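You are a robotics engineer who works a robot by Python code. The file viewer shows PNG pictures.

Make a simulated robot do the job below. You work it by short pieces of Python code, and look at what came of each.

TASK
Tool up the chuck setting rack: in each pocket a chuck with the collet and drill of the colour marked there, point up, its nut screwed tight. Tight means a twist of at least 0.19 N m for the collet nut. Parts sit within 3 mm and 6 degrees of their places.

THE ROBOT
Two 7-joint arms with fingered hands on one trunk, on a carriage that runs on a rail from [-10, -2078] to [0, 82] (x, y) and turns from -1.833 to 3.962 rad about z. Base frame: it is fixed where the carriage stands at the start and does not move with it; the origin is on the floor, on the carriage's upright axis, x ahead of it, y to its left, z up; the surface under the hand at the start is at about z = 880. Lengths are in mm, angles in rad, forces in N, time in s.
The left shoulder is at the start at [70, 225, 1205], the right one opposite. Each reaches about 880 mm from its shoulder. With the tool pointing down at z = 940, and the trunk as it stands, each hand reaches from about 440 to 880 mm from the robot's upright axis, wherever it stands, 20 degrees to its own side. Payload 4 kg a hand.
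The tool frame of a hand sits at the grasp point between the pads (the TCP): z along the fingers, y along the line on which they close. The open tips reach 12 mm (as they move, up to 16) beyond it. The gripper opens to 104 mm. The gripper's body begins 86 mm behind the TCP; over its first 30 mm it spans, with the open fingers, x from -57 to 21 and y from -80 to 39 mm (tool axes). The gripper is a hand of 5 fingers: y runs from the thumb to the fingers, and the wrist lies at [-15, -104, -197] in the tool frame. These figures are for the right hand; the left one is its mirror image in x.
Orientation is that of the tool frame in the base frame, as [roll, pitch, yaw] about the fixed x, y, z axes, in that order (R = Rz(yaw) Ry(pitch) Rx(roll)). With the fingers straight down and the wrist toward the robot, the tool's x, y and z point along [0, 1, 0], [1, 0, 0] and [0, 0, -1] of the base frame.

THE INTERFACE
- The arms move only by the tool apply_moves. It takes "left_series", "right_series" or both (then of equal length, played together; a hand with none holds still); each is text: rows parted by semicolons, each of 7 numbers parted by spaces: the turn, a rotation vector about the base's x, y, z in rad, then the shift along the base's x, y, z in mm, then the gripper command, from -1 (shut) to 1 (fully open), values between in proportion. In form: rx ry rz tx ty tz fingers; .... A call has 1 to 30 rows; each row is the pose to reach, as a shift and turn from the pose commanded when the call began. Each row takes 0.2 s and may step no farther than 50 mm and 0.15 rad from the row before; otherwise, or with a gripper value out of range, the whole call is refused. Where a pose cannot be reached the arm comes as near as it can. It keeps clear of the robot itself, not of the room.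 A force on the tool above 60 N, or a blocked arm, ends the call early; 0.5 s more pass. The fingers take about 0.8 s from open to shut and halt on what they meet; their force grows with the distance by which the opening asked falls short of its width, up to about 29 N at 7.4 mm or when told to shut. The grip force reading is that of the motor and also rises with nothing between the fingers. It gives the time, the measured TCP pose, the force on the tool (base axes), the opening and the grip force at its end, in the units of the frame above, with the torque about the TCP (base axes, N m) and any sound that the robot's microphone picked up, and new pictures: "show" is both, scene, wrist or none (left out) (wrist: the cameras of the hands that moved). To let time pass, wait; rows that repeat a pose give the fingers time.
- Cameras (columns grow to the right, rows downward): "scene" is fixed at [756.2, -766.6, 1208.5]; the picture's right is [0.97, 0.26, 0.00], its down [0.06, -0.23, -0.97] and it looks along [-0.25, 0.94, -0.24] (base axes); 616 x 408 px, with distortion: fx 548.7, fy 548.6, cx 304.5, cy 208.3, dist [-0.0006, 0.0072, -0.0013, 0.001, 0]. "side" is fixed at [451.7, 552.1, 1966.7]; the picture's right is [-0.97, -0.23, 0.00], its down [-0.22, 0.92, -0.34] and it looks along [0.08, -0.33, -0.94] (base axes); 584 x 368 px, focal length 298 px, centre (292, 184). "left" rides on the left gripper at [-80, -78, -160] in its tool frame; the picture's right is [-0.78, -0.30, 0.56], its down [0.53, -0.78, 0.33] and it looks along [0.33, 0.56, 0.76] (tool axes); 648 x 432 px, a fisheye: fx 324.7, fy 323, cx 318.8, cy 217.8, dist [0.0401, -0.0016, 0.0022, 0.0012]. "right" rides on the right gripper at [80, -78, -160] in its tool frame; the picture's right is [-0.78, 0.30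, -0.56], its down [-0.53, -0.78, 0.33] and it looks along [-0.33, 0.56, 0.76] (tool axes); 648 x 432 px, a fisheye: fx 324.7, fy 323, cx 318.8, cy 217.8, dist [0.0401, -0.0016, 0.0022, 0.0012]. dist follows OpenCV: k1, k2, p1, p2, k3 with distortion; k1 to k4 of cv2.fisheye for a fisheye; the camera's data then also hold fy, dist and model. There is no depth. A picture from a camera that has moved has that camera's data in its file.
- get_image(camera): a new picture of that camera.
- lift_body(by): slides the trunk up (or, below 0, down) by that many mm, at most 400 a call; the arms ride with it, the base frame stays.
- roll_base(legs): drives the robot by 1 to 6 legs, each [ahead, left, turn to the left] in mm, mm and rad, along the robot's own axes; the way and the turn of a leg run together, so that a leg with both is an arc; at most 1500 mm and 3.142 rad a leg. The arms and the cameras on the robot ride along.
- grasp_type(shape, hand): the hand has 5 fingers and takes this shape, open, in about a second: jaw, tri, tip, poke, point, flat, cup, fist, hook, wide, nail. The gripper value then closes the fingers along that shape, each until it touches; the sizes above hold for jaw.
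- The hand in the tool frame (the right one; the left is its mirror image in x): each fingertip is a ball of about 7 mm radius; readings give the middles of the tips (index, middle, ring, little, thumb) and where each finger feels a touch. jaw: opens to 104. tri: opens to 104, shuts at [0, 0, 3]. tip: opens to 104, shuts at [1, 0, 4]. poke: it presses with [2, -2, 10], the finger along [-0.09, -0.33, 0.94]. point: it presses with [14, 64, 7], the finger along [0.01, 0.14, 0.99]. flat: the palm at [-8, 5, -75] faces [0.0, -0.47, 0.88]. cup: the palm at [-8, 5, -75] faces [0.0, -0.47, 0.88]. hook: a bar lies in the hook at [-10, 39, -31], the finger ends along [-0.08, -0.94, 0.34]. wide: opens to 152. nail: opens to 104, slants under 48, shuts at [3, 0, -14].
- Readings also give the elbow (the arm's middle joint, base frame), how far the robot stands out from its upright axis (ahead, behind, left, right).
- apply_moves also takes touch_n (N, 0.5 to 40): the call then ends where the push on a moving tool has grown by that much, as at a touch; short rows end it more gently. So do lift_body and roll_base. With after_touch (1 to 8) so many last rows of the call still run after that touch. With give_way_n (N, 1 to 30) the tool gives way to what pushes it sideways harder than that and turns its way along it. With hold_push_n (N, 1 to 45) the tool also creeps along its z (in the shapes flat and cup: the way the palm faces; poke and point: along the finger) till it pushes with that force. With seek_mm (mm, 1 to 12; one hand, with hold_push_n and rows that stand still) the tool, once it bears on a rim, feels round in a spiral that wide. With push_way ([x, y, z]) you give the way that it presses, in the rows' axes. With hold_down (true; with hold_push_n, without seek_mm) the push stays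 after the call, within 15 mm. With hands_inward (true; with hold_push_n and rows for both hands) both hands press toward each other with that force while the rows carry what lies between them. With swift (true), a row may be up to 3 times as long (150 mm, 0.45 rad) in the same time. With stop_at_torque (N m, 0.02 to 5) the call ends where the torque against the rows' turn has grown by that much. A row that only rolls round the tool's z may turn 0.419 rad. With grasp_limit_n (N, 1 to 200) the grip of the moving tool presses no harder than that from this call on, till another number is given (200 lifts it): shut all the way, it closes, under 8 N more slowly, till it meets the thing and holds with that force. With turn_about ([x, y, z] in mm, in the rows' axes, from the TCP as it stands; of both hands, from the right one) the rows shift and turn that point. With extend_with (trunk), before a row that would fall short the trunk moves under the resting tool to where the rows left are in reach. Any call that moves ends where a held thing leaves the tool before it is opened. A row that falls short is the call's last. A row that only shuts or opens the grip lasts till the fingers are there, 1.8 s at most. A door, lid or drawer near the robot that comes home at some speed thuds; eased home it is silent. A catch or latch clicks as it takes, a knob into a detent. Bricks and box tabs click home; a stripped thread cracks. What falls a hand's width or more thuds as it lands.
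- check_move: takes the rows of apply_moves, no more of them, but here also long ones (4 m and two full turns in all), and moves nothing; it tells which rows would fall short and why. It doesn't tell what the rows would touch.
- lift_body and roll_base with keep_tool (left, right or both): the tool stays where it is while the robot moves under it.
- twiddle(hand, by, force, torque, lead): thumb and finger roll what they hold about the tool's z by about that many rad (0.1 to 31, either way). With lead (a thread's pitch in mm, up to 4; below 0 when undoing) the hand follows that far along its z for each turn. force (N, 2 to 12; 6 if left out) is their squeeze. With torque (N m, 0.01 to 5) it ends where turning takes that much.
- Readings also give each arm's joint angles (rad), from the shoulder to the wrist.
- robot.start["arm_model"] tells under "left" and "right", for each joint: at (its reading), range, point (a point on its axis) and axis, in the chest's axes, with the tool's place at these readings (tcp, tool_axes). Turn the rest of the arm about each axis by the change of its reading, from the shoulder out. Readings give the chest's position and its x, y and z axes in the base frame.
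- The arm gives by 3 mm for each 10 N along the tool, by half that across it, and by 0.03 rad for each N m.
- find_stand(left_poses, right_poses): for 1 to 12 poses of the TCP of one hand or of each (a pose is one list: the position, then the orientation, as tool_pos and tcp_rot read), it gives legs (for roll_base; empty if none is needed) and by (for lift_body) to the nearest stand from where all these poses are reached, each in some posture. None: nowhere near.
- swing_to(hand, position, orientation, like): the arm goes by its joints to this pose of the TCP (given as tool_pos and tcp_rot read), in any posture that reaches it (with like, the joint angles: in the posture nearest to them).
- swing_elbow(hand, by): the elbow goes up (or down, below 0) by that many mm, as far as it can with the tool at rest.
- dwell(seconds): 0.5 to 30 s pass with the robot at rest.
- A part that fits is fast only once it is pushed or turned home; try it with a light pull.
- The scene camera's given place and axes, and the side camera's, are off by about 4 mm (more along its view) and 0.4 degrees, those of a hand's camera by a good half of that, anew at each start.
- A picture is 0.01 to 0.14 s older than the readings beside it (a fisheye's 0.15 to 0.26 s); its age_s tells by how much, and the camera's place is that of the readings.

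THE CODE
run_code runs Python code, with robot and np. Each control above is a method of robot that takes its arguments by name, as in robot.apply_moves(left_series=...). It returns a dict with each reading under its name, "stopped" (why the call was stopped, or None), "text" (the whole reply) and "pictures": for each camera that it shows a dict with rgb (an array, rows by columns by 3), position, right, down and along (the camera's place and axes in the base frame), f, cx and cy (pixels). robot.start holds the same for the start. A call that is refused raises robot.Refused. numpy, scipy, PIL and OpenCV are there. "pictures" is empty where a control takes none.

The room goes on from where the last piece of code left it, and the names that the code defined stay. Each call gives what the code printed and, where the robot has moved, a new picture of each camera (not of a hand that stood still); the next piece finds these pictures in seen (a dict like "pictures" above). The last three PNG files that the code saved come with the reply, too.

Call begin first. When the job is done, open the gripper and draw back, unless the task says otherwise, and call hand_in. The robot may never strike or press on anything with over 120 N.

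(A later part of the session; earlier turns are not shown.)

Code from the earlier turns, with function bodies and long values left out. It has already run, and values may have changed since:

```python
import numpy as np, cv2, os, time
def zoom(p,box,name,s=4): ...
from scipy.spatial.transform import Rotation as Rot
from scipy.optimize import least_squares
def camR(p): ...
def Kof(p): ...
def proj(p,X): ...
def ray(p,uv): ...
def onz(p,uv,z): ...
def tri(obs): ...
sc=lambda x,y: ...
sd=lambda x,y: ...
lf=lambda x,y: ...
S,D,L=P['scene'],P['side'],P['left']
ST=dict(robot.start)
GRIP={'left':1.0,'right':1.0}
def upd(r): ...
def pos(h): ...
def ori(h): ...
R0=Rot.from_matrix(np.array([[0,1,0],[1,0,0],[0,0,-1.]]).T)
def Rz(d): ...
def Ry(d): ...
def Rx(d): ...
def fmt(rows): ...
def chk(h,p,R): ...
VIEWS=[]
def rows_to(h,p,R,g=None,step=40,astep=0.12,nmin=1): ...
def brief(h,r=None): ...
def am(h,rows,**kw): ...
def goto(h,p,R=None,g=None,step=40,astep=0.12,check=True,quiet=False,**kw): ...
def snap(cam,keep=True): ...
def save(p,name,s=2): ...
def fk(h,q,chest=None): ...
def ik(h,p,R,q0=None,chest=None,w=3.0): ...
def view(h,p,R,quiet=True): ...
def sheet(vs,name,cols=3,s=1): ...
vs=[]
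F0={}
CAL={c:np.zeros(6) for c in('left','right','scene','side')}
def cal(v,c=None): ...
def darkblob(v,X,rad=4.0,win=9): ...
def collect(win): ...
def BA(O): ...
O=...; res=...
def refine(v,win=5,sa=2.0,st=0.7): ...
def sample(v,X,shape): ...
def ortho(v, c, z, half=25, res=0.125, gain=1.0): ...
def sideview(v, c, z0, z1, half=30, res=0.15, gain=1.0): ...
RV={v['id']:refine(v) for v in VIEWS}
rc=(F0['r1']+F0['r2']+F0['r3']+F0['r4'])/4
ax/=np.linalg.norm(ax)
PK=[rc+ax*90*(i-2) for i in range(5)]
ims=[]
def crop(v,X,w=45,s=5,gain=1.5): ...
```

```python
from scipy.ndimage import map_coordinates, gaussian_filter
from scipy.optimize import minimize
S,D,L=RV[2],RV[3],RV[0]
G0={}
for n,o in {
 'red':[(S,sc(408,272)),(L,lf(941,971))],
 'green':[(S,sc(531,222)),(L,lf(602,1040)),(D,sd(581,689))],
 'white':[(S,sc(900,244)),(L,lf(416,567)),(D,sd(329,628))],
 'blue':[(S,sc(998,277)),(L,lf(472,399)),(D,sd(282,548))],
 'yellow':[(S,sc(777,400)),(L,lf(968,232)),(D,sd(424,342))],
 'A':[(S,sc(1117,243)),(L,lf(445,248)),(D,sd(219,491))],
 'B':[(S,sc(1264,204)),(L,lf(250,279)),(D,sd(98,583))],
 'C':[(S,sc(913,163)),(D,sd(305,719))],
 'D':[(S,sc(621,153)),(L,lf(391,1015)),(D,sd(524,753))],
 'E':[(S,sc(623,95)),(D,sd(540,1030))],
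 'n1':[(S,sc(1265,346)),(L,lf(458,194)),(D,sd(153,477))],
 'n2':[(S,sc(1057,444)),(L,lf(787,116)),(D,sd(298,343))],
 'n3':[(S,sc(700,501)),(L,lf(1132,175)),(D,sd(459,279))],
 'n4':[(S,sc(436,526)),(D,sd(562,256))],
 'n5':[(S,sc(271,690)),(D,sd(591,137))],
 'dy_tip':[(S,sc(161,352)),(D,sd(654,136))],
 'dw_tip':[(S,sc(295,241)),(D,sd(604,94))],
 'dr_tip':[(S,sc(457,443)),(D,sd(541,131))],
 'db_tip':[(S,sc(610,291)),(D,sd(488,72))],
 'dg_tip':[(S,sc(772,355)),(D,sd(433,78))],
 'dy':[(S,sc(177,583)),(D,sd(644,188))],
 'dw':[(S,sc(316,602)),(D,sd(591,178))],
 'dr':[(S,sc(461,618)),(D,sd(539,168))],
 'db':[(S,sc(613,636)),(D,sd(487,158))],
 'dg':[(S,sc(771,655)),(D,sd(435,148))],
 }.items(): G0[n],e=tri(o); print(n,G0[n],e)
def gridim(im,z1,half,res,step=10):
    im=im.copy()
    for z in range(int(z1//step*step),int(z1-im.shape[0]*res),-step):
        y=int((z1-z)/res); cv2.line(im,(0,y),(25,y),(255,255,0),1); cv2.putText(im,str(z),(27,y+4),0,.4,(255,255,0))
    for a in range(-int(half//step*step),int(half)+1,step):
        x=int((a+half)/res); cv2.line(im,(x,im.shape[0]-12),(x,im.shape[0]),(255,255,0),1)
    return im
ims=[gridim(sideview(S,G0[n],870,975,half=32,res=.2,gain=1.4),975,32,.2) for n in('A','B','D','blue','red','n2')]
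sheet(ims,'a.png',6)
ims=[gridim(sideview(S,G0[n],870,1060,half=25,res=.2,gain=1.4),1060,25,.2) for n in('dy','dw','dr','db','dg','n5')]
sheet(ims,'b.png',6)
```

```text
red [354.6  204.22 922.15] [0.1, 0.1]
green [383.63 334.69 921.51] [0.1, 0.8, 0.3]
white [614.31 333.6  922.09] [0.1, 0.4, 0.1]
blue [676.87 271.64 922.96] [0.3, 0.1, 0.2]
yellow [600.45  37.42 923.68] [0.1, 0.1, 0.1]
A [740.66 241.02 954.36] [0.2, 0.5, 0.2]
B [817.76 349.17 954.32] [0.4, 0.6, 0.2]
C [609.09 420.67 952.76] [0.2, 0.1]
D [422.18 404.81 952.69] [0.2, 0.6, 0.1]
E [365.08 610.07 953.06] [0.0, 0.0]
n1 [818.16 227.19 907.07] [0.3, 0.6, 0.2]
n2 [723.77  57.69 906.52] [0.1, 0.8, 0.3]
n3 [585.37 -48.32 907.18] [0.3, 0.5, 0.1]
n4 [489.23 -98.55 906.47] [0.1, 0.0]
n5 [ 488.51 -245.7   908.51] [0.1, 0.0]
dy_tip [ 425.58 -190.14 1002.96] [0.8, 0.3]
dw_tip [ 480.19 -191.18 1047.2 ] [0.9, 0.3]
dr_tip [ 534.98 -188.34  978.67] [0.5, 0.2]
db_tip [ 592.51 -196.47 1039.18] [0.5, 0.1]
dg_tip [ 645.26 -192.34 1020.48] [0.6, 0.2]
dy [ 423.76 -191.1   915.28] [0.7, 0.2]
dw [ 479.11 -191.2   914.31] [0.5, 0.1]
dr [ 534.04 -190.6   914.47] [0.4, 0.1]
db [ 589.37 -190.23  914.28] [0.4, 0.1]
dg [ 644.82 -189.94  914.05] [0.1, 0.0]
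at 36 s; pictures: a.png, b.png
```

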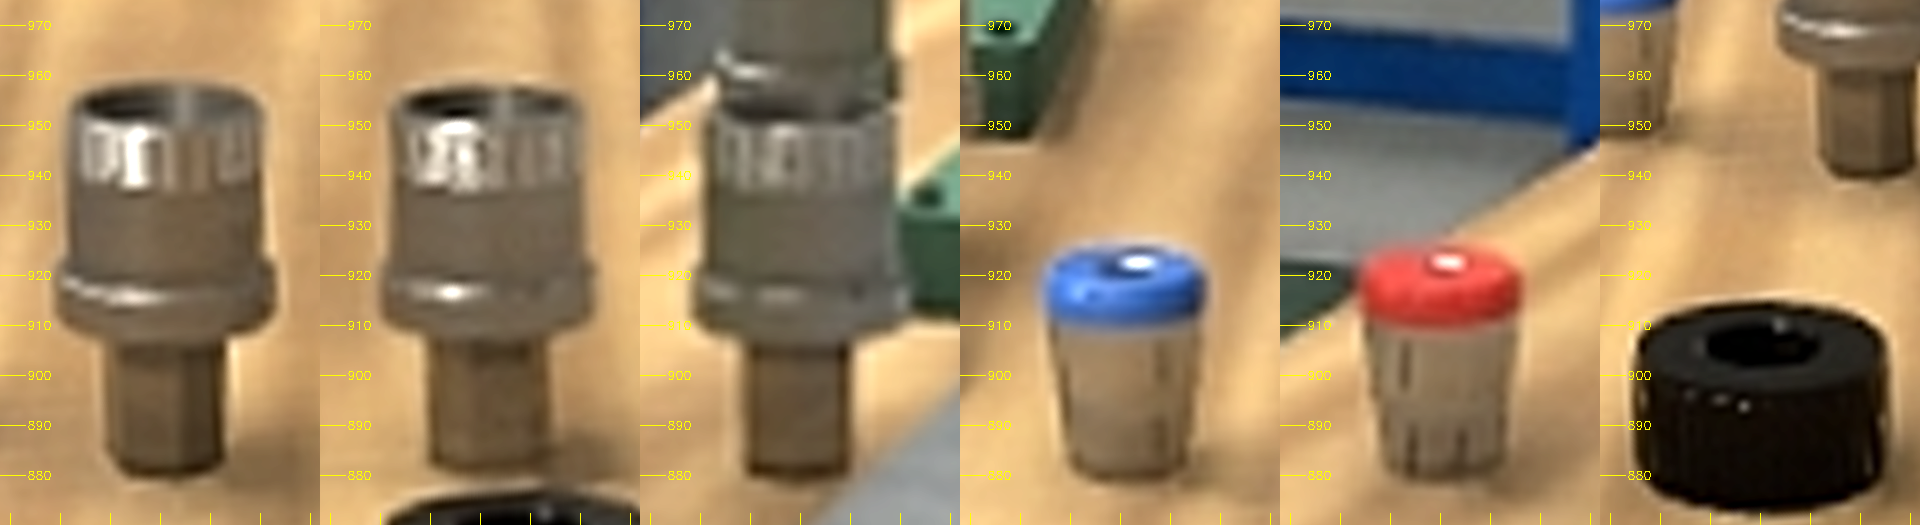

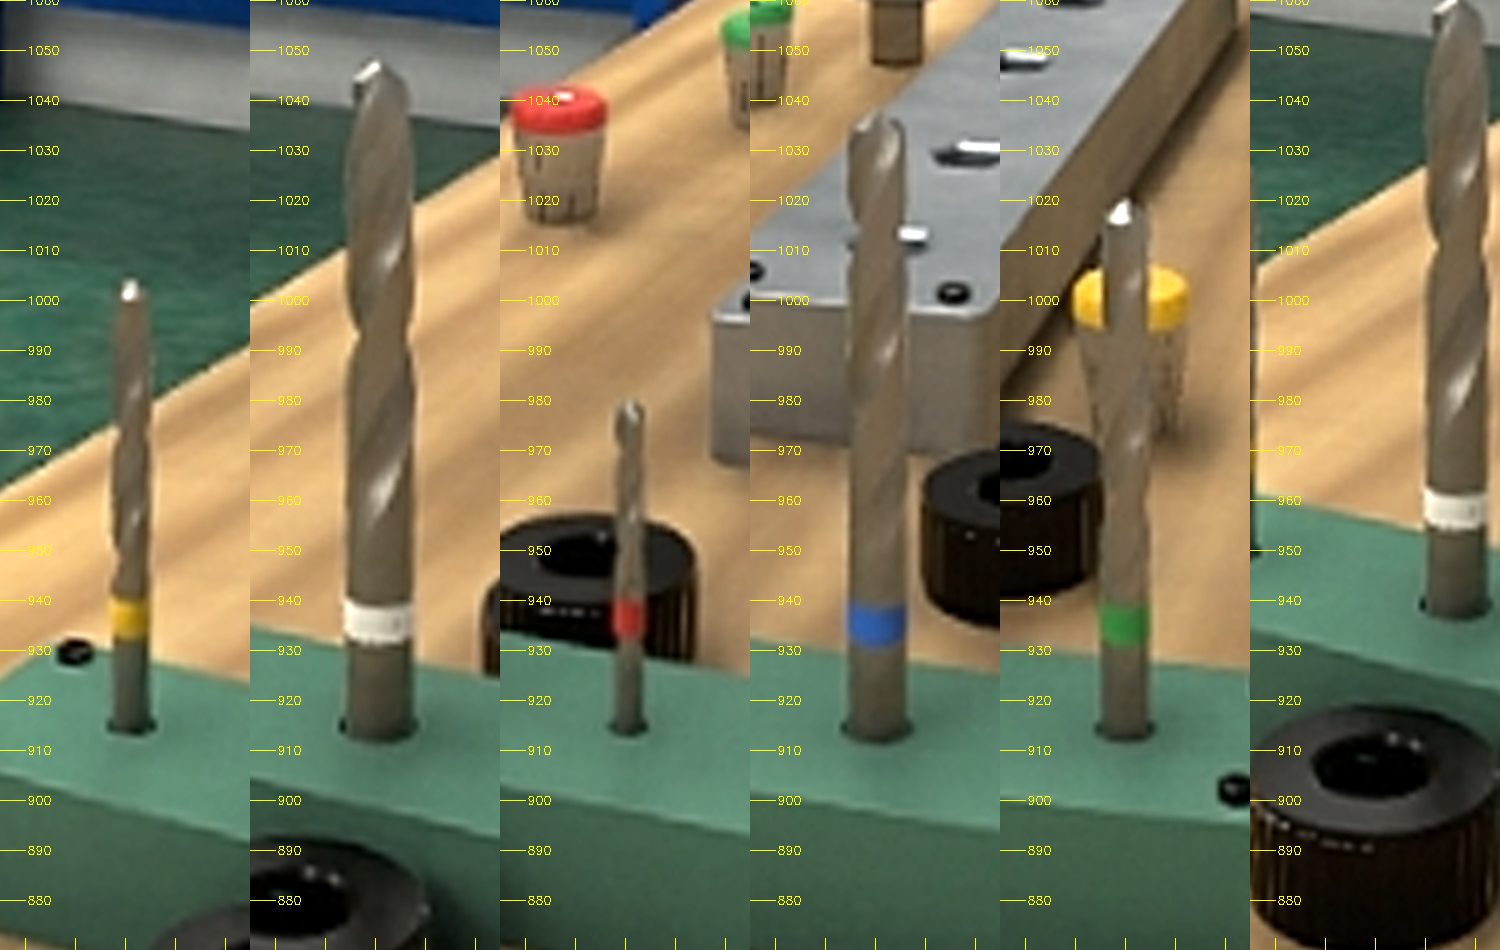

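```python
def handmask(h):
    vs=[v['rgb'].astype(np.float32) for v in VIEWS if v['cam']==h]
    m=np.zeros((432,648),np.uint8)
    poly=np.array([(0,290),(40,272),(78,275),(150,205),(205,160),(245,158),(290,176),(322,196),(318,216),(290,232),(262,240),(250,252),(290,278),(325,325),(362,340),(382,372),(372,392),(325,385),(280,362),(228,338),(205,385),(178,432),(0,432)])
    if h=='right': poly=np.c_[643-poly[:,0],poly[:,1]]; poly[poly[:,0]>640,0]=648
    cv2.fillPoly(m,[poly.astype(np.int32)],1); return cv2.dilate(m,np.ones((5,5),np.uint8))
HM={h:handmask(h) for h in('left','right')}
def prep(v):
    if 'fl' not in v: v['fl']=gaussian_filter(np.sqrt(v['rgb'].astype(np.float32)+8),(0.5,0.5,0))
    return v['fl']
def samp(v,uv):
    f=prep(v); return np.stack([map_coordinates(f[:,:,k],[uv[:,1],uv[:,0]],order=1,mode='nearest') for k in range(3)],1)
def valid(v,uv,mask=True):
    H,W=v['rgb'].shape[:2]; ok=(uv[:,0]>2)&(uv[:,1]>2)&(uv[:,0]<W-3)&(uv[:,1]<H-3)
    if mask and v['cam'] in HM:
        m=v.get('mask',HM[v['cam']]); ok&=m[np.clip(uv[:,1],0,H-1).astype(int),np.clip(uv[:,0],0,W-1).astype(int)]==0
    return ok
def edge(v,X,T,d=0.8,mask=True):
    uv=proj(v,X); t=proj(v,X+T*0.1)-uv; t/=np.linalg.norm(t,axis=1,keepdims=True)+1e-9; n=np.c_[t[:,1],-t[:,0]]
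    e=np.linalg.norm(samp(v,uv+d*n)-samp(v,uv-d*n),axis=1); return np.sqrt(e+0.1)*valid(v,uv,mask)
TH=np.linspace(0,2*np.pi,72,endpoint=False)
def circ(c,r,R=None,th=TH):
    U=np.c_[np.cos(th),np.sin(th),0*th]; T=np.c_[-np.sin(th),np.cos(th),0*th]
    if R is not None: U=R.apply(U); T=R.apply(T)
    return np.array(c)+r*U,T
def goodviews(X,ids=None,maxd=430,r=22):
    o=[]
    for i,v in RV.items():
        if v['cam'] not in('left','right') or (ids is not None and i not in ids): continue
        if np.linalg.norm(X-v['position'])>maxd or (X-v['position'])@v['along']<50: continue
        if valid(v,proj(v,circ(X,r)[0])).mean()>0.9: o.append(v)
    return o
def fitc(vs,c,radii,free='xyz'):
    def un(x):
        cc=np.array(c,float); cc[:2]+=x[:2]; k=2
        if 'z' in free: cc[2]+=x[2]; k=3
        rr=np.array(radii,float)+(x[k:] if 'r' in free else 0); return cc,rr
    def f(x,d):
        cc,rr=un(x); return -np.mean([edge(v,*circ(cc,r),d=d).mean() for v in vs for r in rr])
    n=2+('z' in free)+(len(radii) if 'r' in free else 0); x=np.zeros(n)
    for d in(1.2,0.7):
        s=minimize(f,x,args=(d,),method='Nelder-Mead',options=dict(initial_simplex=np.vstack([x,x+np.eye(n)*0.7]),xatol=0.02,fatol=1e-4)); x=s.x
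    return (*un(x),-s.fun)
OBJ={}
for n in 'ABCDE':
    vs=goodviews(G0[n]); c,rr,s=fitc(vs,[*G0[n][:2],953.5],[16],'xyzr'); OBJ[n]=c; print(n,c,rr,round(s,2),[v['id'] for v in vs])
for n in ('n1','n2','n3','n4','n5'):
    vs=goodviews(G0[n]); c,rr,s=fitc(vs,[*G0[n][:2],906.5],[12,24.8],'xyzr'); OBJ[n]=c; print(n,c,rr,round(s,2),[v['id'] for v in vs])
for n in ('red','green','white','blue','yellow'):
    vs=goodviews(G0[n]); c,rr,s=fitc(vs,[*G0[n][:2],920],[16],'xyzr'); OBJ[n]=c; print(n,c,rr,round(s,2),[v['id'] for v in vs])
ims=[]
for n,ids in [('A',(10,4,17,20,18)),('B',(20,17,18,4,21)),('C',(19,11,17,0,4))]:
    for j in ids:
        im=ortho(RV[j],OBJ[n],882,half=20,gain=1.8); cv2.drawMarker(im,(160,160),(255,0,0),cv2.MARKER_CROSS,12,1); cv2.putText(im,'%s v%d'%(n,j),(3,14),0,.5,(255,255,0)); ims.append(im)
sheet(ims,'a.png',5)
```

```text
A [740.49 241.39 955.29] [16.37] 1.73 [10, 17, 20, 21]
B [817.69 350.14 955.04] [16.34] 1.74 [17, 21]
C [609.67 420.31 954.91] [16.42] 1.81 [17, 18, 19, 20]
D [421.6  404.83 955.86] [16.42] 1.71 [15, 16, 19]
numpy/_core/fromnumeric.py:3860: RuntimeWarning: Mean of empty slice.
  return _methods._mean(a, axis=axis, dtype=dtype,
numpy/_core/_methods.py:144: RuntimeWarning: invalid value encountered in scalar divide
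  ret = ret.dtype.type(ret / rcount)
E [365.08 610.07 953.5 ] [16.] nan []
n1 [817.3  228.02 906.88] [11.87 24.77] 1.52 [20, 21]
n2 [724.76  57.5  904.33] [11.76 25.07] 1.56 [1, 10, 11, 12, 14]
n3 [585.51 -49.41 905.86] [12.09 24.86] 1.68 [1, 4, 5, 7, 8, 11, 12, 13]
n4 [ 489.16 -100.49  906.05] [12.15 24.79] 1.62 [1, 5, 6, 7, 8, 13]
n5 [ 488.27 -245.91  905.48] [12.06 25.04] 1.68 [5, 6, 7, 9]
red [354.29 204.84 918.46] [16.75] 1.38 [0, 14, 15, 16]
green [383.36 334.8  918.83] [16.41] 1.35 [0, 15, 16]
white [614.7  333.04 918.09] [16.87] 1.71 [4, 17, 18, 19, 20]
blue [677.13 271.06 919.24] [16.44] 1.46 [4, 17, 20, 21]
yellow [601.16  36.38 922.07] [15.2] 1.36 [1, 4, 5, 10, 11, 12, 13]
at 36 s; pictures: a.png
```

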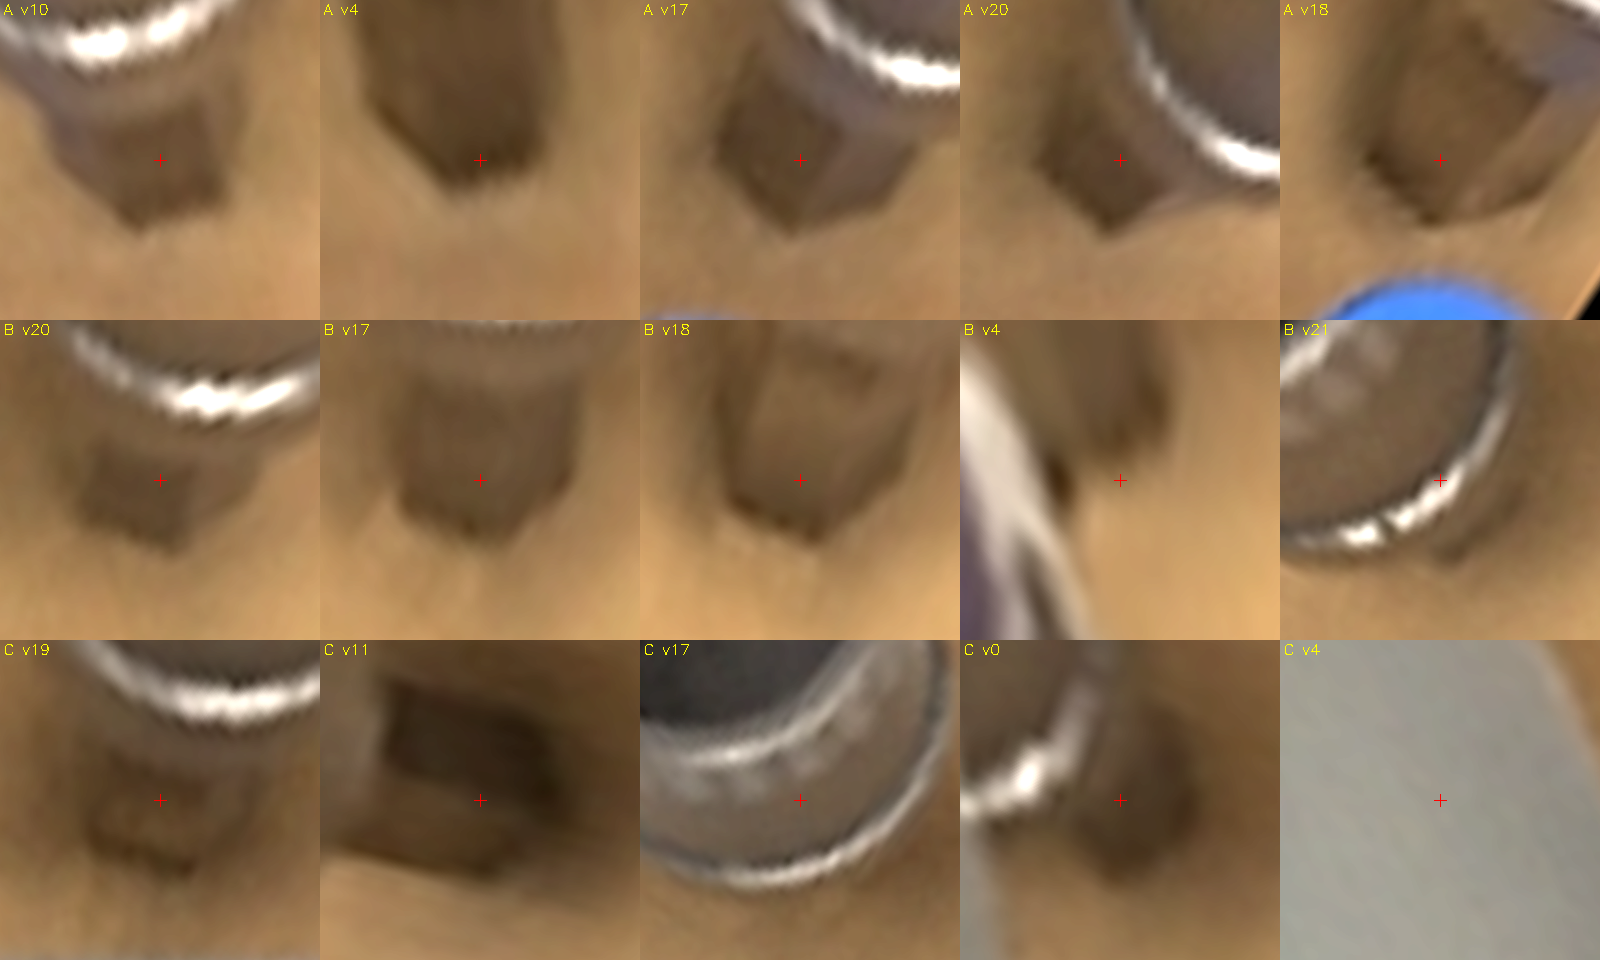

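```python
goto('left',(620,300,1100),R0)
def grip(h,g,n=1,**kw): return am(h,[[0,0,0,0,0,0,g]]*n,**kw)
TAB={}; ims=[]
for shp in('tip','tri'):
    upd(robot.grasp_type(shape=shp,hand='left')); GRIP['left']=1.0; TAB[shp]=[]
    for g in(1,0.6,0.3,0,-0.2,-0.4,-0.7,-0.85,-1):
        r=grip('left',g,2); t=np.array(ST['left_fingertips']); TAB[shp].append((g,ST['left_grip_width'],t))
        print(shp,g,ST['left_grip_width'],ST['left_grasp_force'],t.tolist())
        if g in(0.3,-0.2,-0.85): ims.append(snap('left',False))
    grip('left',1)
sheet(ims,'a.png',3)
```

```text
t38 left pos [ 618.2  301.1 1098.3] rot [ 0.06 -0.26  0.36] F [0.5 0.  0.8] T [0.   0.05 0.05] w 103.9 gf 0.1 | left joints allow a turn about the tool's z of: [2.094, -2.443]
tip 1 97.8 0.0 [[0.5, 57.9, 1.7], [8.6, -3.7, -47.2], [25.4, -8.5, -55.4], [35.9, -8.5, -61.8], [0.4, -59.8, 2.0]]
tip 0.6 84.7 0.0 [[-0.2, 48.3, 4.0], [8.6, -3.7, -47.2], [24.9, -6.9, -55.4], [35.9, -8.5, -61.8], [0.5, -49.7, 3.0]]
tip 0.3 69.3 0.1 [[0.3, 39.7, 4.1], [9.0, -3.9, -48.4], [24.9, -6.9, -55.4], [35.9, -8.5, -61.8], [0.7, -41.3, 2.1]]
tip 0 50.4 0.1 [[0.2, 31.0, 4.2], [9.1, -3.8, -46.9], [25.2, -6.9, -56.0], [37.1, -7.8, -62.3], [0.2, -33.7, 3.4]]
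tip -0.2 41.1 0.1 [[0.3, 27.2, 4.5], [9.1, -3.8, -46.9], [24.8, -6.8, -55.6], [37.5, -8.2, -60.3], [0.3, -27.2, 3.1]]
tip -0.4 27.9 0.1 [[0.4, 22.2, 4.1], [9.1, -3.8, -46.9], [25.2, -7.3, -55.7], [35.9, -7.8, -62.6], [0.1, -23.4, 3.4]]
tip -0.7 13.3 0.1 [[-0.4, 13.5, 3.1], [9.1, -3.8, -46.9], [25.1, -6.8, -55.0], [35.6, -7.5, -61.5], [0.1, -16.1, 2.8]]
tip -0.85 7.2 0.0 [[-1.3, 11.7, 3.9], [9.1, -3.8, -46.9], [25.4, -6.7, -55.8], [35.8, -8.4, -61.7], [0.0, -11.5, 3.0]]
tip -1 0.1 29.1 [[-5.0, -13.7, -4.1], [8.9, -2.9, -51.5], [24.8, -6.2, -60.2], [36.0, -7.0, -65.4], [5.4, 6.6, -3.5]]
tri 1 101.9 0.1 [[-9.4, 57.9, 3.9], [8.5, 58.9, 3.9], [23.9, -7.4, -56.1], [36.1, -7.6, -61.7], [-0.5, -59.0, 1.5]]
tri 0.6 83.4 0.0 [[-8.5, 48.9, 3.7], [8.8, 49.0, 4.3], [23.9, -7.4, -56.1], [36.1, -7.6, -61.7], [0.2, -47.3, 3.1]]
tri 0.3 67.5 0.0 [[-9.1, 39.5, 4.3], [9.2, 41.0, 4.0], [25.0, -7.3, -55.4], [37.4, -7.9, -61.9], [-0.1, -40.9, 2.8]]
tri 0 50.1 0.2 [[-8.9, 32.5, 4.4], [8.4, 30.9, 3.8], [25.0, -7.3, -55.4], [37.4, -7.9, -61.9], [-0.3, -33.3, 3.6]]
tri -0.2 40.3 0.0 [[-9.3, 27.8, 4.5], [9.7, 28.2, 3.5], [25.0, -7.3, -55.4], [36.1, -8.0, -60.6], [0.3, -28.2, 3.4]]
tri -0.4 29.4 0.1 [[-9.1, 23.0, 5.0], [8.5, 23.1, 4.3], [25.0, -7.3, -55.4], [36.1, -7.9, -62.4], [0.2, -23.8, 3.0]]
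tri -0.7 15.5 0.0 [[-7.6, 14.8, 4.0], [8.8, 14.7, 4.2], [25.0, -7.3, -55.4], [36.1, -7.9, -62.4], [-0.6, -15.2, 2.5]]
tri -0.85 7.8 0.0 [[-8.6, 11.4, 3.7], [8.1, 10.3, 4.0], [24.8, -7.5, -55.9], [36.8, -7.9, -62.0], [0.1, -10.4, 3.2]]
tri -1 0.0 28.6 [[-9.2, 3.6, 4.3], [8.6, 1.8, 3.0], [24.9, -7.0, -60.8], [35.9, -7.2, -66.0], [-0.1, 1.3, 1.1]]
at 70 s; pictures: scene, left, side, a.png
```

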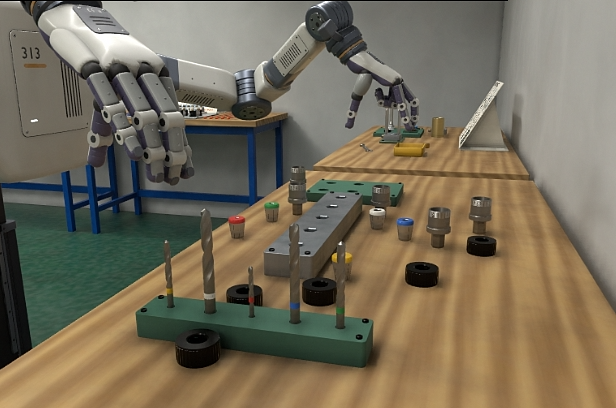

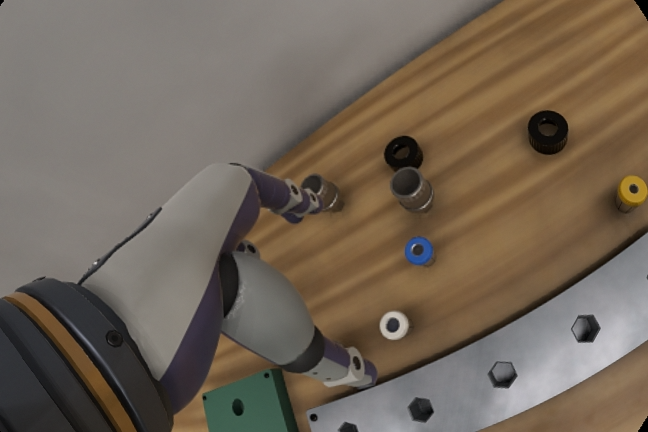

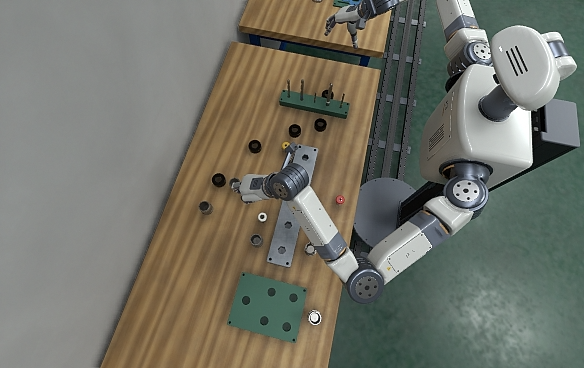

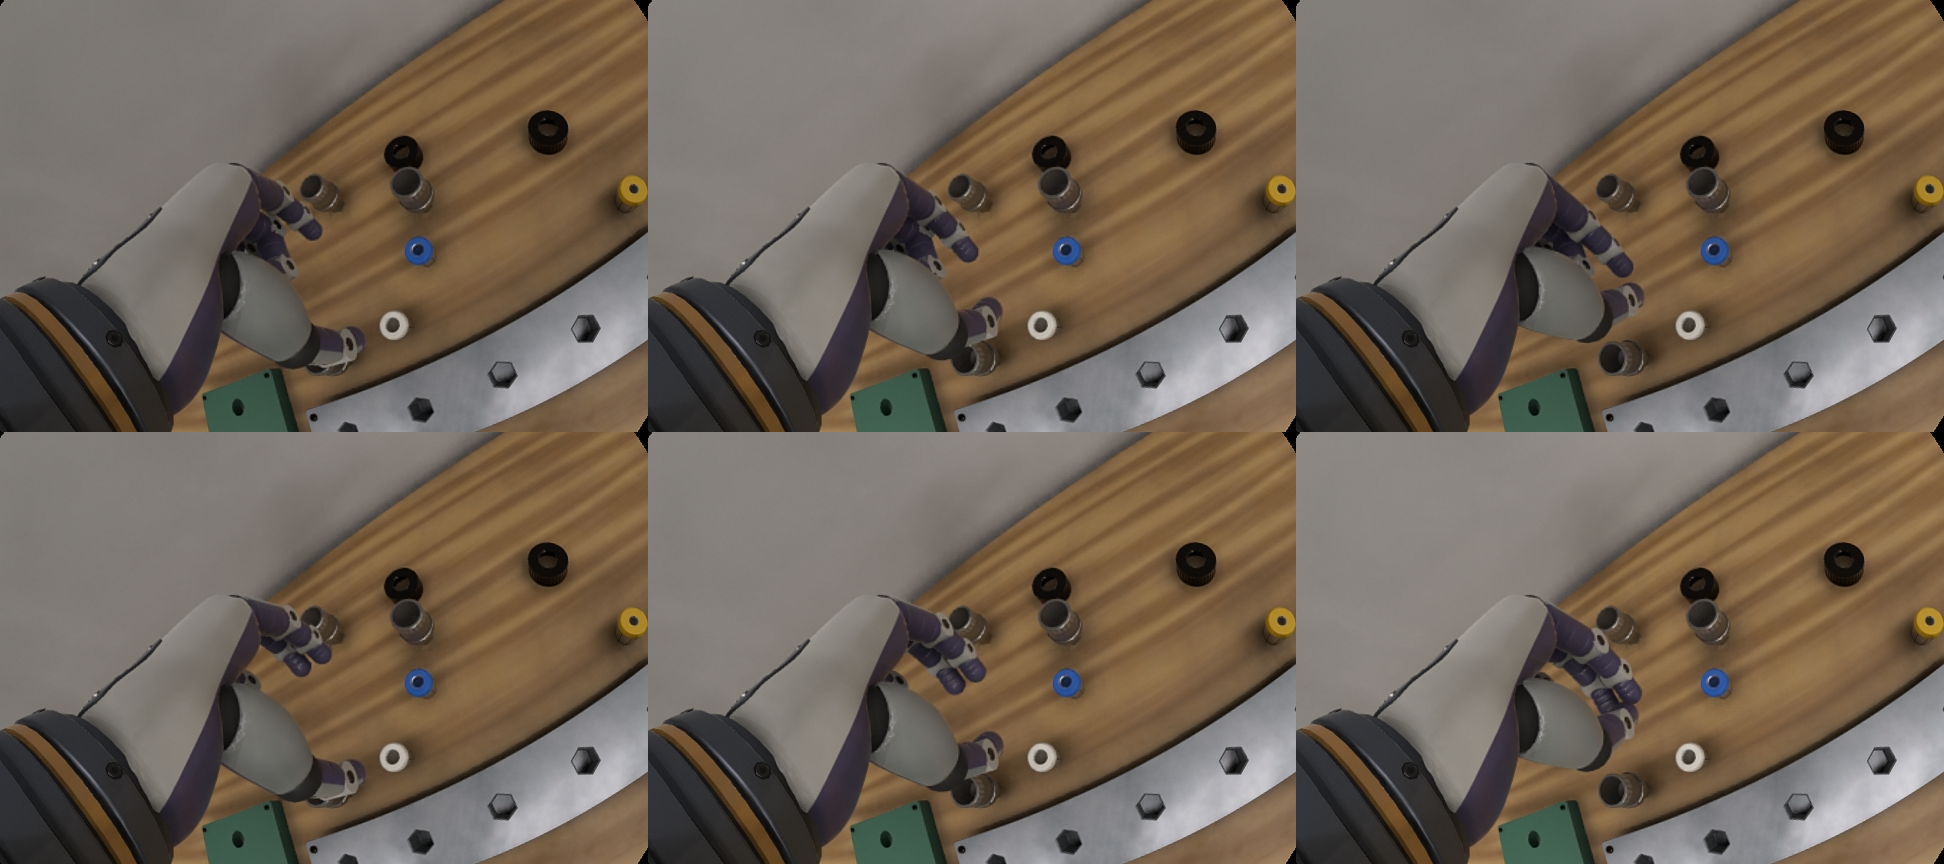

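```python
def campos(h,p,R): return np.array(p)+R.apply([-80 if h=='left' else 80,-78,-160])
vs=[]
for p,R in [((600,330,1050),Rx(25)*R0),((640,400,1040),Ry(-25)*R0),((560,440,1040),Rx(-30)*R0),((520,180,1040),Rx(-35)*R0),((560,120,1050),Rz(-40)*Ry(20)*R0),((470,340,1040),Rx(25)*R0),((440,520,1030),Rx(25)*R0),((420,600,1040),Rz(-100)*Ry(-25)*R0),((440,420,1040),Rz(-100)*Ry(-25)*R0),((700,330,1030),Rz(-20)*Ry(-25)*R0)]:
    try: vs.append(view('left',p,R))
    except RuntimeError as e: print(p,str(e)[:250])
sheet(vs[:6],'a.png');sheet(vs[6:],'b.png')
```

```text
22 t74 left pos [ 599.2  328.3 1050.8] rot [24.75  0.19  0.1 ] F [ 0.2 -0.2  0.7] T [-0.01  0.    0.01] w 95.7 gf 0.0
23 t76 left pos [ 640.2  399.5 1040.2] rot [  0.32 -25.19  -0.29] F [0.  0.6 0.5] T [ 0.   -0.01 -0.02] w 95.7 gf 0.1
24 t79 left pos [ 561.3  441.5 1038.2] rot [-29.97   0.28  -0.03] F [ 0.8 -1.6  0.9] T [ 0.01 -0.01  0.01] w 95.7 gf 0.0
25 t81 left pos [ 517.9  180.5 1041.1] rot [-34.78  -0.12   0.21] F [0.6 0.4 0.8] T [0.   0.   0.02] w 95.7 gf 0.1
26 t84 left pos [ 561.7  118.6 1050.9] rot [ -0.06  20.14 -40.23] F [0.2 0.  1.2] T [0.   0.01 0.01] w 95.7 gf 0.0
27 t86 left pos [ 469.9  341.3 1039.4] rot [24.75  0.13  0.07] F [-0.3  0.3 -0.2] T [0.02 0.01 0.03] w 95.7 gf 0.1
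28 t88 left pos [ 440.8  519.2 1029.8] rot [24.98 -0.13 -0.05] F [0.1 0.4 0.6] T [ 0.04 -0.02  0.  ] w 95.7 gf 0.0
(420, 600, 1040) left hand would fall short: row 15, 16 (row 15: joint 6 at its end (1 is at the shoulder); short by 5.0 mm and 0.105 rad; no clear posture reaches the last pose from here; it does with the tool turned by [0.524, -0.087, 0.0] rad about the base axes; 
29 t92 left pos [ 439.6  419.8 1041.8] rot [   0.19  -25.01 -100.28] F [-0.1 -0.6  0.3] T [-0.02  0.   -0.01] w 95.7 gf 0.1
30 t96 left pos [ 700.4  329.4 1028.3] rot [ -0.13 -25.13 -19.7 ] F [-0.7 -0.3 -0.3] T [ 0.02 -0.03  0.  ] w 95.7 gf 0.0
at 96 s; pictures: scene, left, side, a.png, b.png
```

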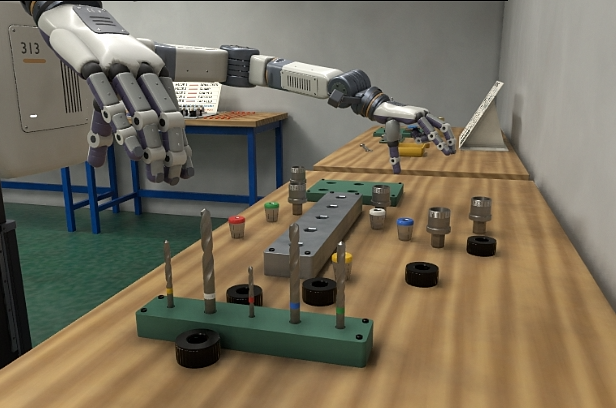

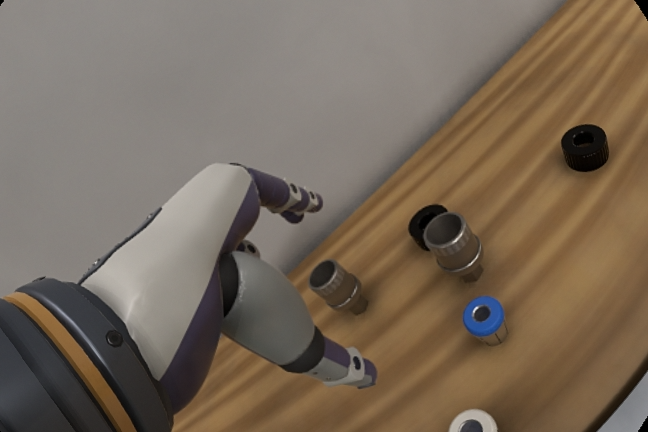

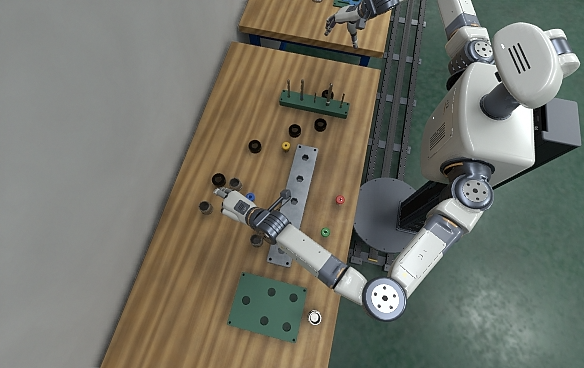

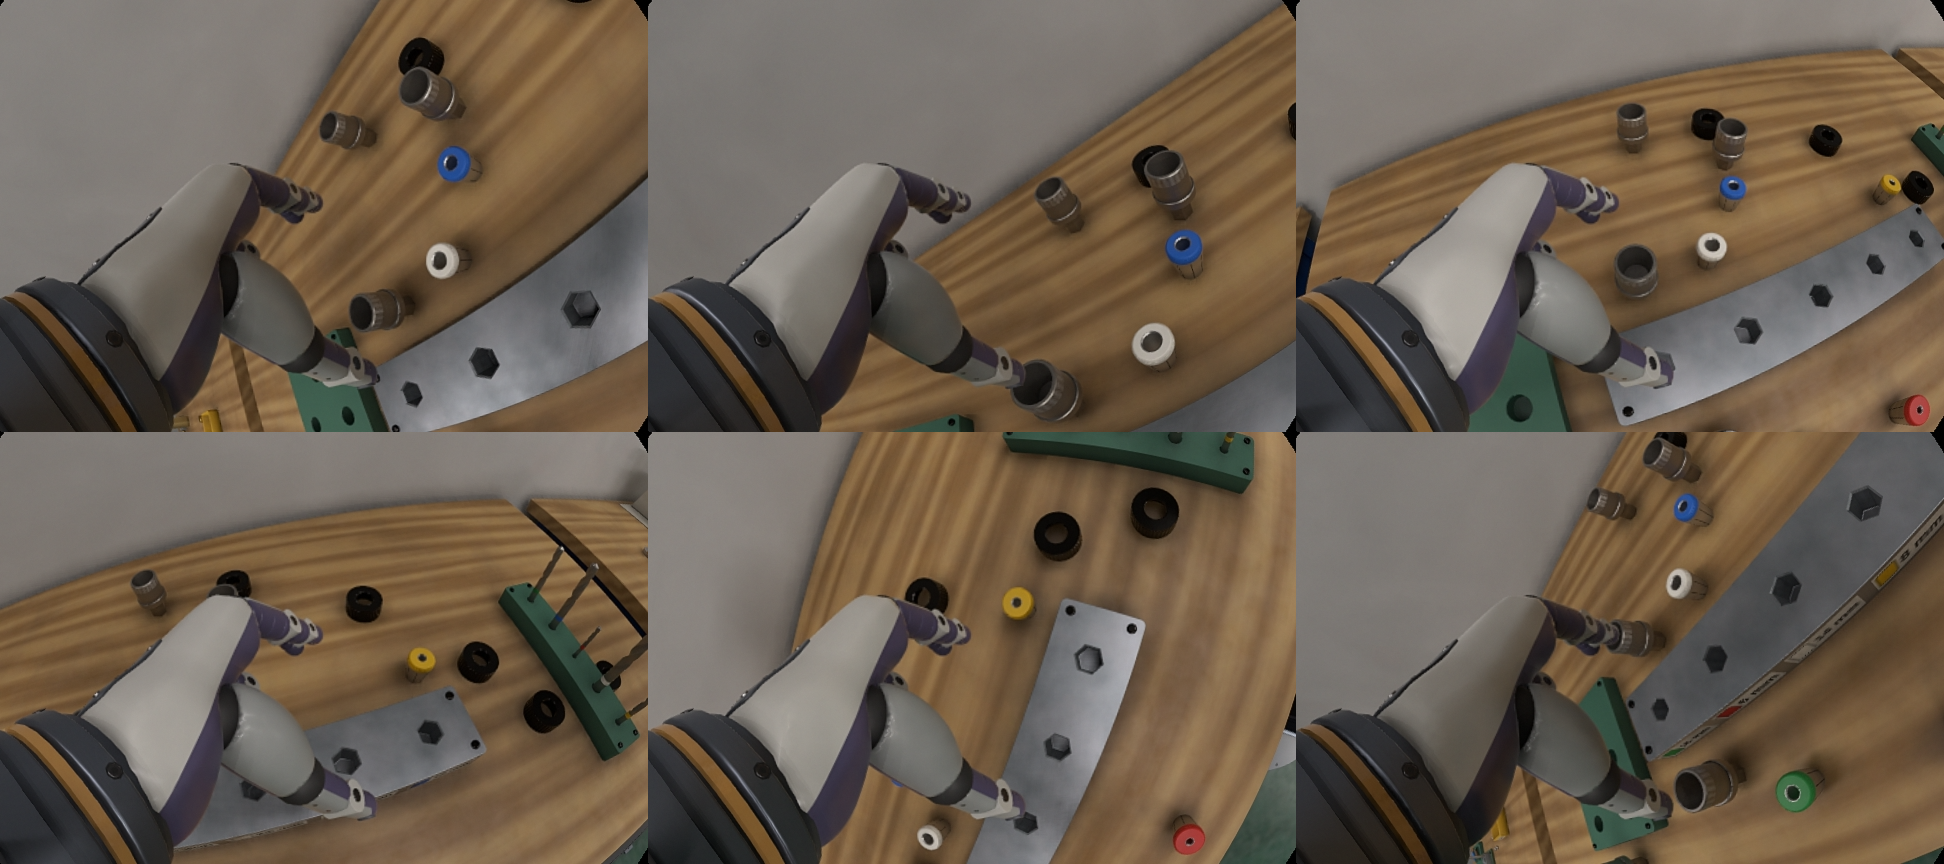

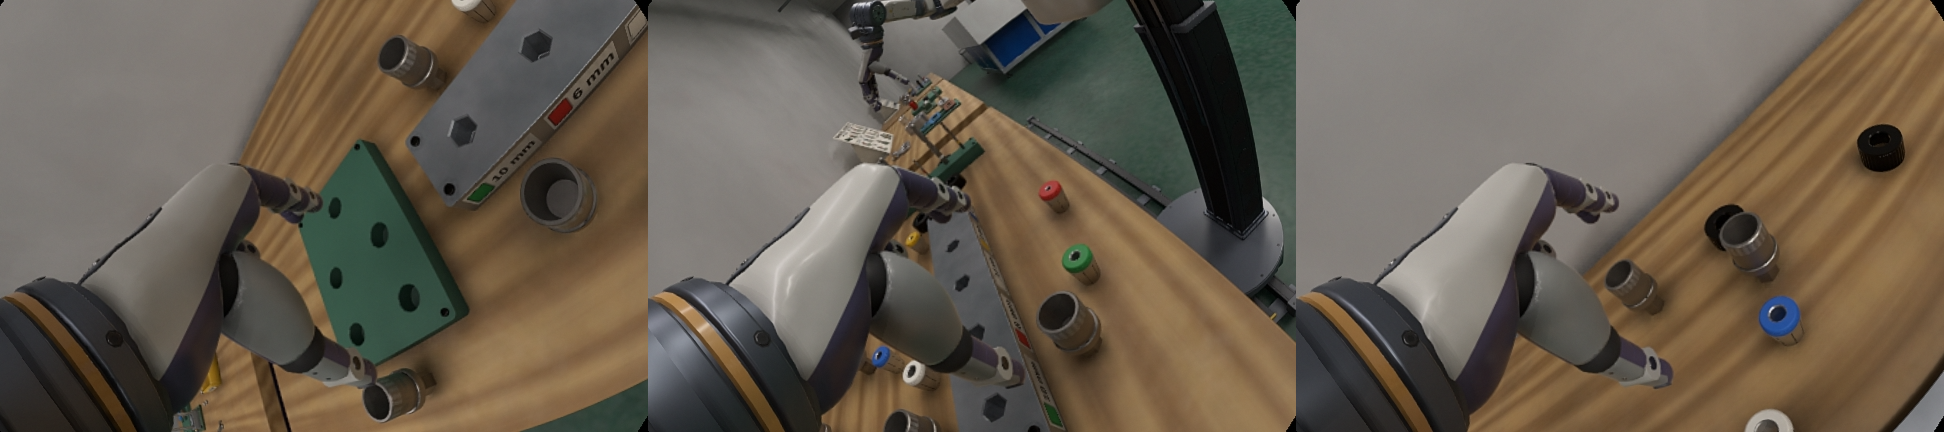

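```python
def hexa(c,af,ang,n=8,R=None):
    r=af/np.sqrt(3); a=np.radians(ang+60*np.arange(7)); V=np.c_[r*np.cos(a),r*np.sin(a),0*a]; s=(np.arange(n)+.5)/n
    X=np.concatenate([V[i]+np.outer(s,V[i+1]-V[i]) for i in range(6)]); T=np.repeat((V[1:]-V[:-1])/r,n,0)
    if R is not None: X=R.apply(X); T=R.apply(T)
    return X+np.array(c),T
SHAPE={}
for i in range(5): F0['p%d'%(i+1)]=np.array([*PK[i][:2],921.5]); SHAPE['p%d'%(i+1)]=[hexa((0,0,0),25.8,-0.3)]
for n in 'ABCDE': F0[n]=np.array([*OBJ[n][:2],955.3]); SHAPE[n]=[circ((0,0,0),16.4)]
for n in ('n1','n2','n3','n4','n5'): F0[n]=np.array([*OBJ[n][:2],906.]); SHAPE[n]=[circ((0,0,0),12.05),circ((0,0,0),24.9)]
BORE=dict(red=6,yellow=8,green=10,blue=12,white=14)
for n in BORE: F0[n]=np.array([*OBJ[n][:2],922.5]); SHAPE[n]=[circ((0,0,-3.5),16.5)]
def locate(v,X,shape,rng=2.5,mask=True,minvalid=0.85):
    """in-plane fit of a shape near X in one (calibrated) view"""
    PX=np.concatenate([s[0] for s in shape]); PT=np.concatenate([s[1] for s in shape])
    if (X-v['position'])@v['along']<50 or valid(v,proj(v,X+PX),mask).mean()<minvalid: return None
    g=np.arange(-rng,rng+.01,0.5); DD=np.array([(a,b,0) for a in g for b in g])
    sc_=edge(v,(X+PX[None]+DD[:,None]).reshape(-1,3),np.tile(PT,(len(DD),1)),0.9,mask).reshape(len(DD),-1).mean(1)
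    x=DD[sc_.argmax()][:2]
    if np.abs(x).max()>=rng-0.01: return None
    s=minimize(lambda x:-edge(v,X+PX+[*x,0],PT,0.7,mask).mean(),x,method='Nelder-Mead',options=dict(initial_simplex=np.vstack([x,x+np.eye(2)*.3]),xatol=.02,fatol=1e-4))
    return X+[*s.x,0],-s.fun
def observe(v,vc,names=None,maxd=450):
    o=[]
    for n,X in F0.items():
        if names is not None and n not in names: continue
        if n in SHAPE:
            if v['cam'] in('scene','side') or np.linalg.norm(X-vc['position'])>maxd: continue
            r=locate(vc,X,SHAPE[n])
            if r is not None and r[1]>0.95: o.append((n,proj(vc,r[0])[0]))
        else:
            if v['cam'] in HM and not valid(vc,proj(vc,X))[0]: continue
            q=darkblob(v,X,win=4)
            if q is not None: o.append((n,q))
    return o
t0=time.time()
OBS={v['id']:observe(v,cal(v)) for v in VIEWS}
print(time.time()-t0,{i:len(o) for i,o in OBS.items()})
DV={}
def BA2():
    names=list(F0); cams=list(CAL); ids=[i for i in OBS if OBS[i]]
    x0=np.r_[np.concatenate([CAL[c] for c in cams]),np.concatenate([F0[n] for n in names]),np.zeros(6*len(ids))]; nF=24+3*len(names)
    idx={i:[names.index(n) for n,q in OBS[i]] for i in ids}; U={i:np.array([q for n,q in OBS[i]]) for i in ids}
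    from scipy.sparse import lil_matrix
    def f(x):
        X=x[24:nF].reshape(-1,3); r=[]
        for j,i in enumerate(ids):
            v=VIEWS[i]; k=cams.index(v['cam']); d=x[nF+6*j:nF+6*j+6]
            e=(proj(cal(v,x[6*k:6*k+6]+d),X[idx[i]])-U[i]).ravel()/0.25
            r.append(np.sign(e)*np.sqrt(2*np.log1p(e**2/2)+1e-12))
            r.append(d/(np.array([2,2,2,.6,.6,.6]) if k<2 else 0.01))
        r.append(x[:24]/np.tile([5,5,5,3,3,4],4)); r.append((x[24:nF]-x0[24:nF])*0.02)
        return np.concatenate(r)
    m=len(f(x0)); Sp=lil_matrix((m,len(x0))); a=0
    for j,i in enumerate(ids):
        k=cams.index(VIEWS[i]['cam'])
        for t in idx[i]:
            Sp[a:a+2,6*k:6*k+6]=1; Sp[a:a+2,nF+6*j:nF+6*j+6]=1; Sp[a:a+2,24+3*t:27+3*t]=1; a+=2
        for t in range(6): Sp[a,nF+6*j+t]=1; a+=1
    for t in range(nF): Sp[a,t]=1; a+=1
    from scipy.optimize._numdiff import approx_derivative, group_columns
    Sp=Sp.tocsr(); gr=group_columns(Sp)
    s=least_squares(f,x0,jac=lambda x:approx_derivative(f,x,method='2-point',abs_step=1e-4,sparsity=(Sp,gr)).toarray(),max_nfev=30)
    for k,c in enumerate(cams): CAL[c]=s.x[6*k:6*k+6]
    for k,n in enumerate(names): F0[n]=s.x[24+3*k:27+3*k]
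    for j,i in enumerate(ids): DV[i]=s.x[nF+6*j:nF+6*j+6]
    C=np.linalg.inv(s.jac.T@s.jac); print('sd',np.sqrt(np.diag(C))[:12])
    e=np.concatenate([np.linalg.norm(proj(cal(VIEWS[i],CAL[VIEWS[i]['cam']]+DV[i]),s.x[24:nF].reshape(-1,3)[idx[i]])-U[i],axis=1) for i in ids]); print(len(e),np.median(e),np.percentile(e,90))
BA2()
OBS={v['id']:observe(v,cal(v,CAL[v['cam']]+DV.get(v['id'],0))) for v in VIEWS}
BA2()
print(time.time()-t0,CAL)
for n in F0: print(n,F0[n],sum(n in dict(o) for o in OBS.values()))
print(np.array([DV[i] for i in DV if VIEWS[i]['cam']=='left']).std(0))
RV={v['id']:cal(v,CAL[v['cam']]+DV.get(v['id'],0)) for v in VIEWS}
```

```text
4.876988410949707 {0: 11, 1: 9, 2: 7, 3: 12, 4: 10, 5: 11, 6: 8, 7: 7, 8: 9, 9: 6, 10: 11, 11: 8, 12: 8, 13: 11, 14: 8, 15: 13, 16: 10, 17: 11, 18: 9, 19: 11, 20: 6, 21: 4, 22: 5, 23: 6, 24: 13, 25: 7, 26: 8, 27: 12, 28: 6, 29: 3, 30: 3}
sd [0.94 0.86 0.92 0.39 0.39 0.45 1.82 1.99 1.53 0.87 0.85 0.72]
263 0.13044177543876387 0.3248804912657566
sd [0.88 0.84 0.85 0.38 0.35 0.43 1.79 1.98 1.5  0.86 0.84 0.7 ]
281 0.12226475024518968 0.33971996236160557
22.966251611709595 {'left': array([-1.57, -4.04, -2.53, -2.  , -1.18, -1.7 ]), 'right': array([-2.19, -1.73,  5.09, -2.19, -0.73, -3.29]), 'scene': array([10.57,  2.94, -1.39,  3.3 ,  3.54, -1.79]), 'side': array([2.3 , 0.31, 0.98, 0.49, 0.74, 5.87])}
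r1 [546.16  30.84 920.47] 19
r2 [486.07  31.11 920.49] 14
r3 [548.49 469.12 920.11] 7
r4 [488.45 469.4  919.89] 7
s1 [ 671.15 -211.94  912.73] 14
s2 [ 671.32 -169.95  912.73] 16
s3 [ 398.57 -210.87  912.31] 12
s4 [ 398.88 -168.73  912.32] 11
g1 [625.16 538.75 904.26] 7
g2 [412.68 539.94 904.1 ] 6
g3 [626.04 690.95 904.19] 2
g4 [413.64 692.38 903.65] 5
p1 [516.21  69.93 919.08] 14
p2 [516.52 159.98 918.94] 10
p3 [517.01 250.03 919.11] 12
p4 [517.52 340.   919.28] 9
p5 [518.09 430.24 919.05] 9
A [740.68 241.42 951.22] 9
B [818.09 350.47 951.45] 6
C [609.86 420.17 951.03] 7
D [421.95 404.33 950.87] 7
E [365.08 610.07 955.3 ] 0
n1 [817.59 228.03 902.98] 7
n2 [723.26  57.6  902.42] 7
n3 [585.41 -49.08 902.3 ] 11
n4 [ 489.33 -100.25  902.34] 9
n5 [ 488.42 -245.5   902.42] 6
red [354.62 204.47 918.31] 6
yellow [600.82  36.82 918.81] 9
green [383.47 334.69 916.53] 5
blue [677.24 271.22 918.84] 9
white [614.27 333.31 919.62] 9
[0.73 0.89 0.77 0.42 0.38 0.46]
at 96 s; pictures: none, as the robot has not moved
```

```python
ZT=878.8
v=RV[28]; r=locate(v,np.array([365,610,951.]),SHAPE['E'],rng=4,mask=False); print(r)
for j in(18,19,28):
    print(j,locate(RV[j],np.array([365,610,951.]),SHAPE['E'],rng=4,mask=False,minvalid=0.6))
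F0['E']=r[0]
def hexscore(v,c,ang,zb=ZT,af=22,mask=True,R=None):
    # c: point on the axis at the bottom; visible bottom edges and upright edges of the shank
    r=af/np.sqrt(3); a=np.radians(ang+60*np.arange(7)); V=np.c_[r*np.cos(a),r*np.sin(a),0*a]
    R=Rot.identity() if R is None else R
    C=R.inv().apply(v['position']-np.array([c[0],c[1],zb])); X=[];T=[]
    vis=[((V[i]+V[i+1])/2)@(C-(V[i]+V[i+1])/2)>0 for i in range(6)]
    for i in range(6):
        if vis[i]:
            s=np.linspace(.1,.9,7); X.append(V[i]+np.outer(s,V[i+1]-V[i])); T.append(np.tile((V[i+1]-V[i])/r,(7,1)))
        if vis[i] or vis[i-1]:
            z=np.arange(1.5,28,1.8); X.append(V[i]+np.outer(z,[0,0,1])); T.append(np.tile([0,0,1.],(len(z),1)))
    X=np.concatenate(X);T=np.concatenate(T)
    Q=X+(C-X)*((30-X[:,2])/(C[2]-X[:,2]))[:,None]; ok=np.hypot(Q[:,0],Q[:,1])>23.5
    if ok.sum()<5: return 0,0
    e=edge(v,R.apply(X[ok])+[c[0],c[1],zb],R.apply(T[ok]),0.8,mask); return (e-0.6*(e>0)).sum(),(e>0).sum()
HEX={}
ims=[]
for n in 'ABCDE':
    angs=np.arange(-30,30,1.); tot=np.zeros(60); used=[]
    for i,v in RV.items():
        if v['cam']!='left' or np.linalg.norm(v['position']-F0[n])>400 or (F0[n]-v['position'])@v['along']<50: continue
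        s=np.array([hexscore(v,F0[n],a,mask=(i!=28)) for a in angs])
        if s[:,1].min()>=14: tot+=s[:,0]; used.append((i,angs[s[:,0].argmax()],s[:,1].mean()))
    HEX[n]=angs[tot.argmax()]; print(n,HEX[n],[(u[0],int(u[1]),int(u[2])) for u in used])
    used.sort(key=lambda u:-u[2]/np.linalg.norm(RV[u[0]]['position']-F0[n])**2)
    for k in range(3):
        if k>=len(used): ims.append(np.zeros((320,320,3),np.uint8)); continue
        j=used[k][0]; im=ortho(RV[j],F0[n],ZT,half=20,gain=1.9)
        for a in HEX[n]+60*np.arange(6):
            cv2.drawMarker(im,(int(160-8*12.7*np.sin(np.radians(a))),int(160-8*12.7*np.cos(np.radians(a)))),(0,255,0),cv2.MARKER_CROSS,7,1)
        cv2.putText(im,'%s v%d'%(n,j),(3,14),0,.5,(255,255,0)); ims.append(im)
sheet([ims[3*i+j] for j in range(3) for i in range(5)],'a.png',5)
```

```text
(array([364.4 , 612.04, 951.  ]), np.float64(2.227877616882324))
18 None
19 (array([364.69, 611.34, 951.  ]), np.float64(2.429351329803467))
28 (array([364.4 , 612.04, 951.  ]), np.float64(2.227877616882324))
A -11.0 [(10, -15, 43), (11, -9, 42), (12, -11, 48), (17, -17, 43), (20, -18, 36), (22, -14, 40), (23, -14, 47), (30, -14, 40)]
B 13.0 [(17, 4, 49), (20, 8, 38), (21, 10, 16), (22, 13, 55), (23, 14, 55), (30, 13, 52)]
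C 13.0 [(19, 10, 42), (22, 15, 44), (23, 15, 18), (27, 13, 54), (28, 13, 48)]
D -16.0 [(27, -18, 38), (29, -15, 28)]
E 5.0 [(28, 5, 45)]
at 96 s; pictures: a.png
```

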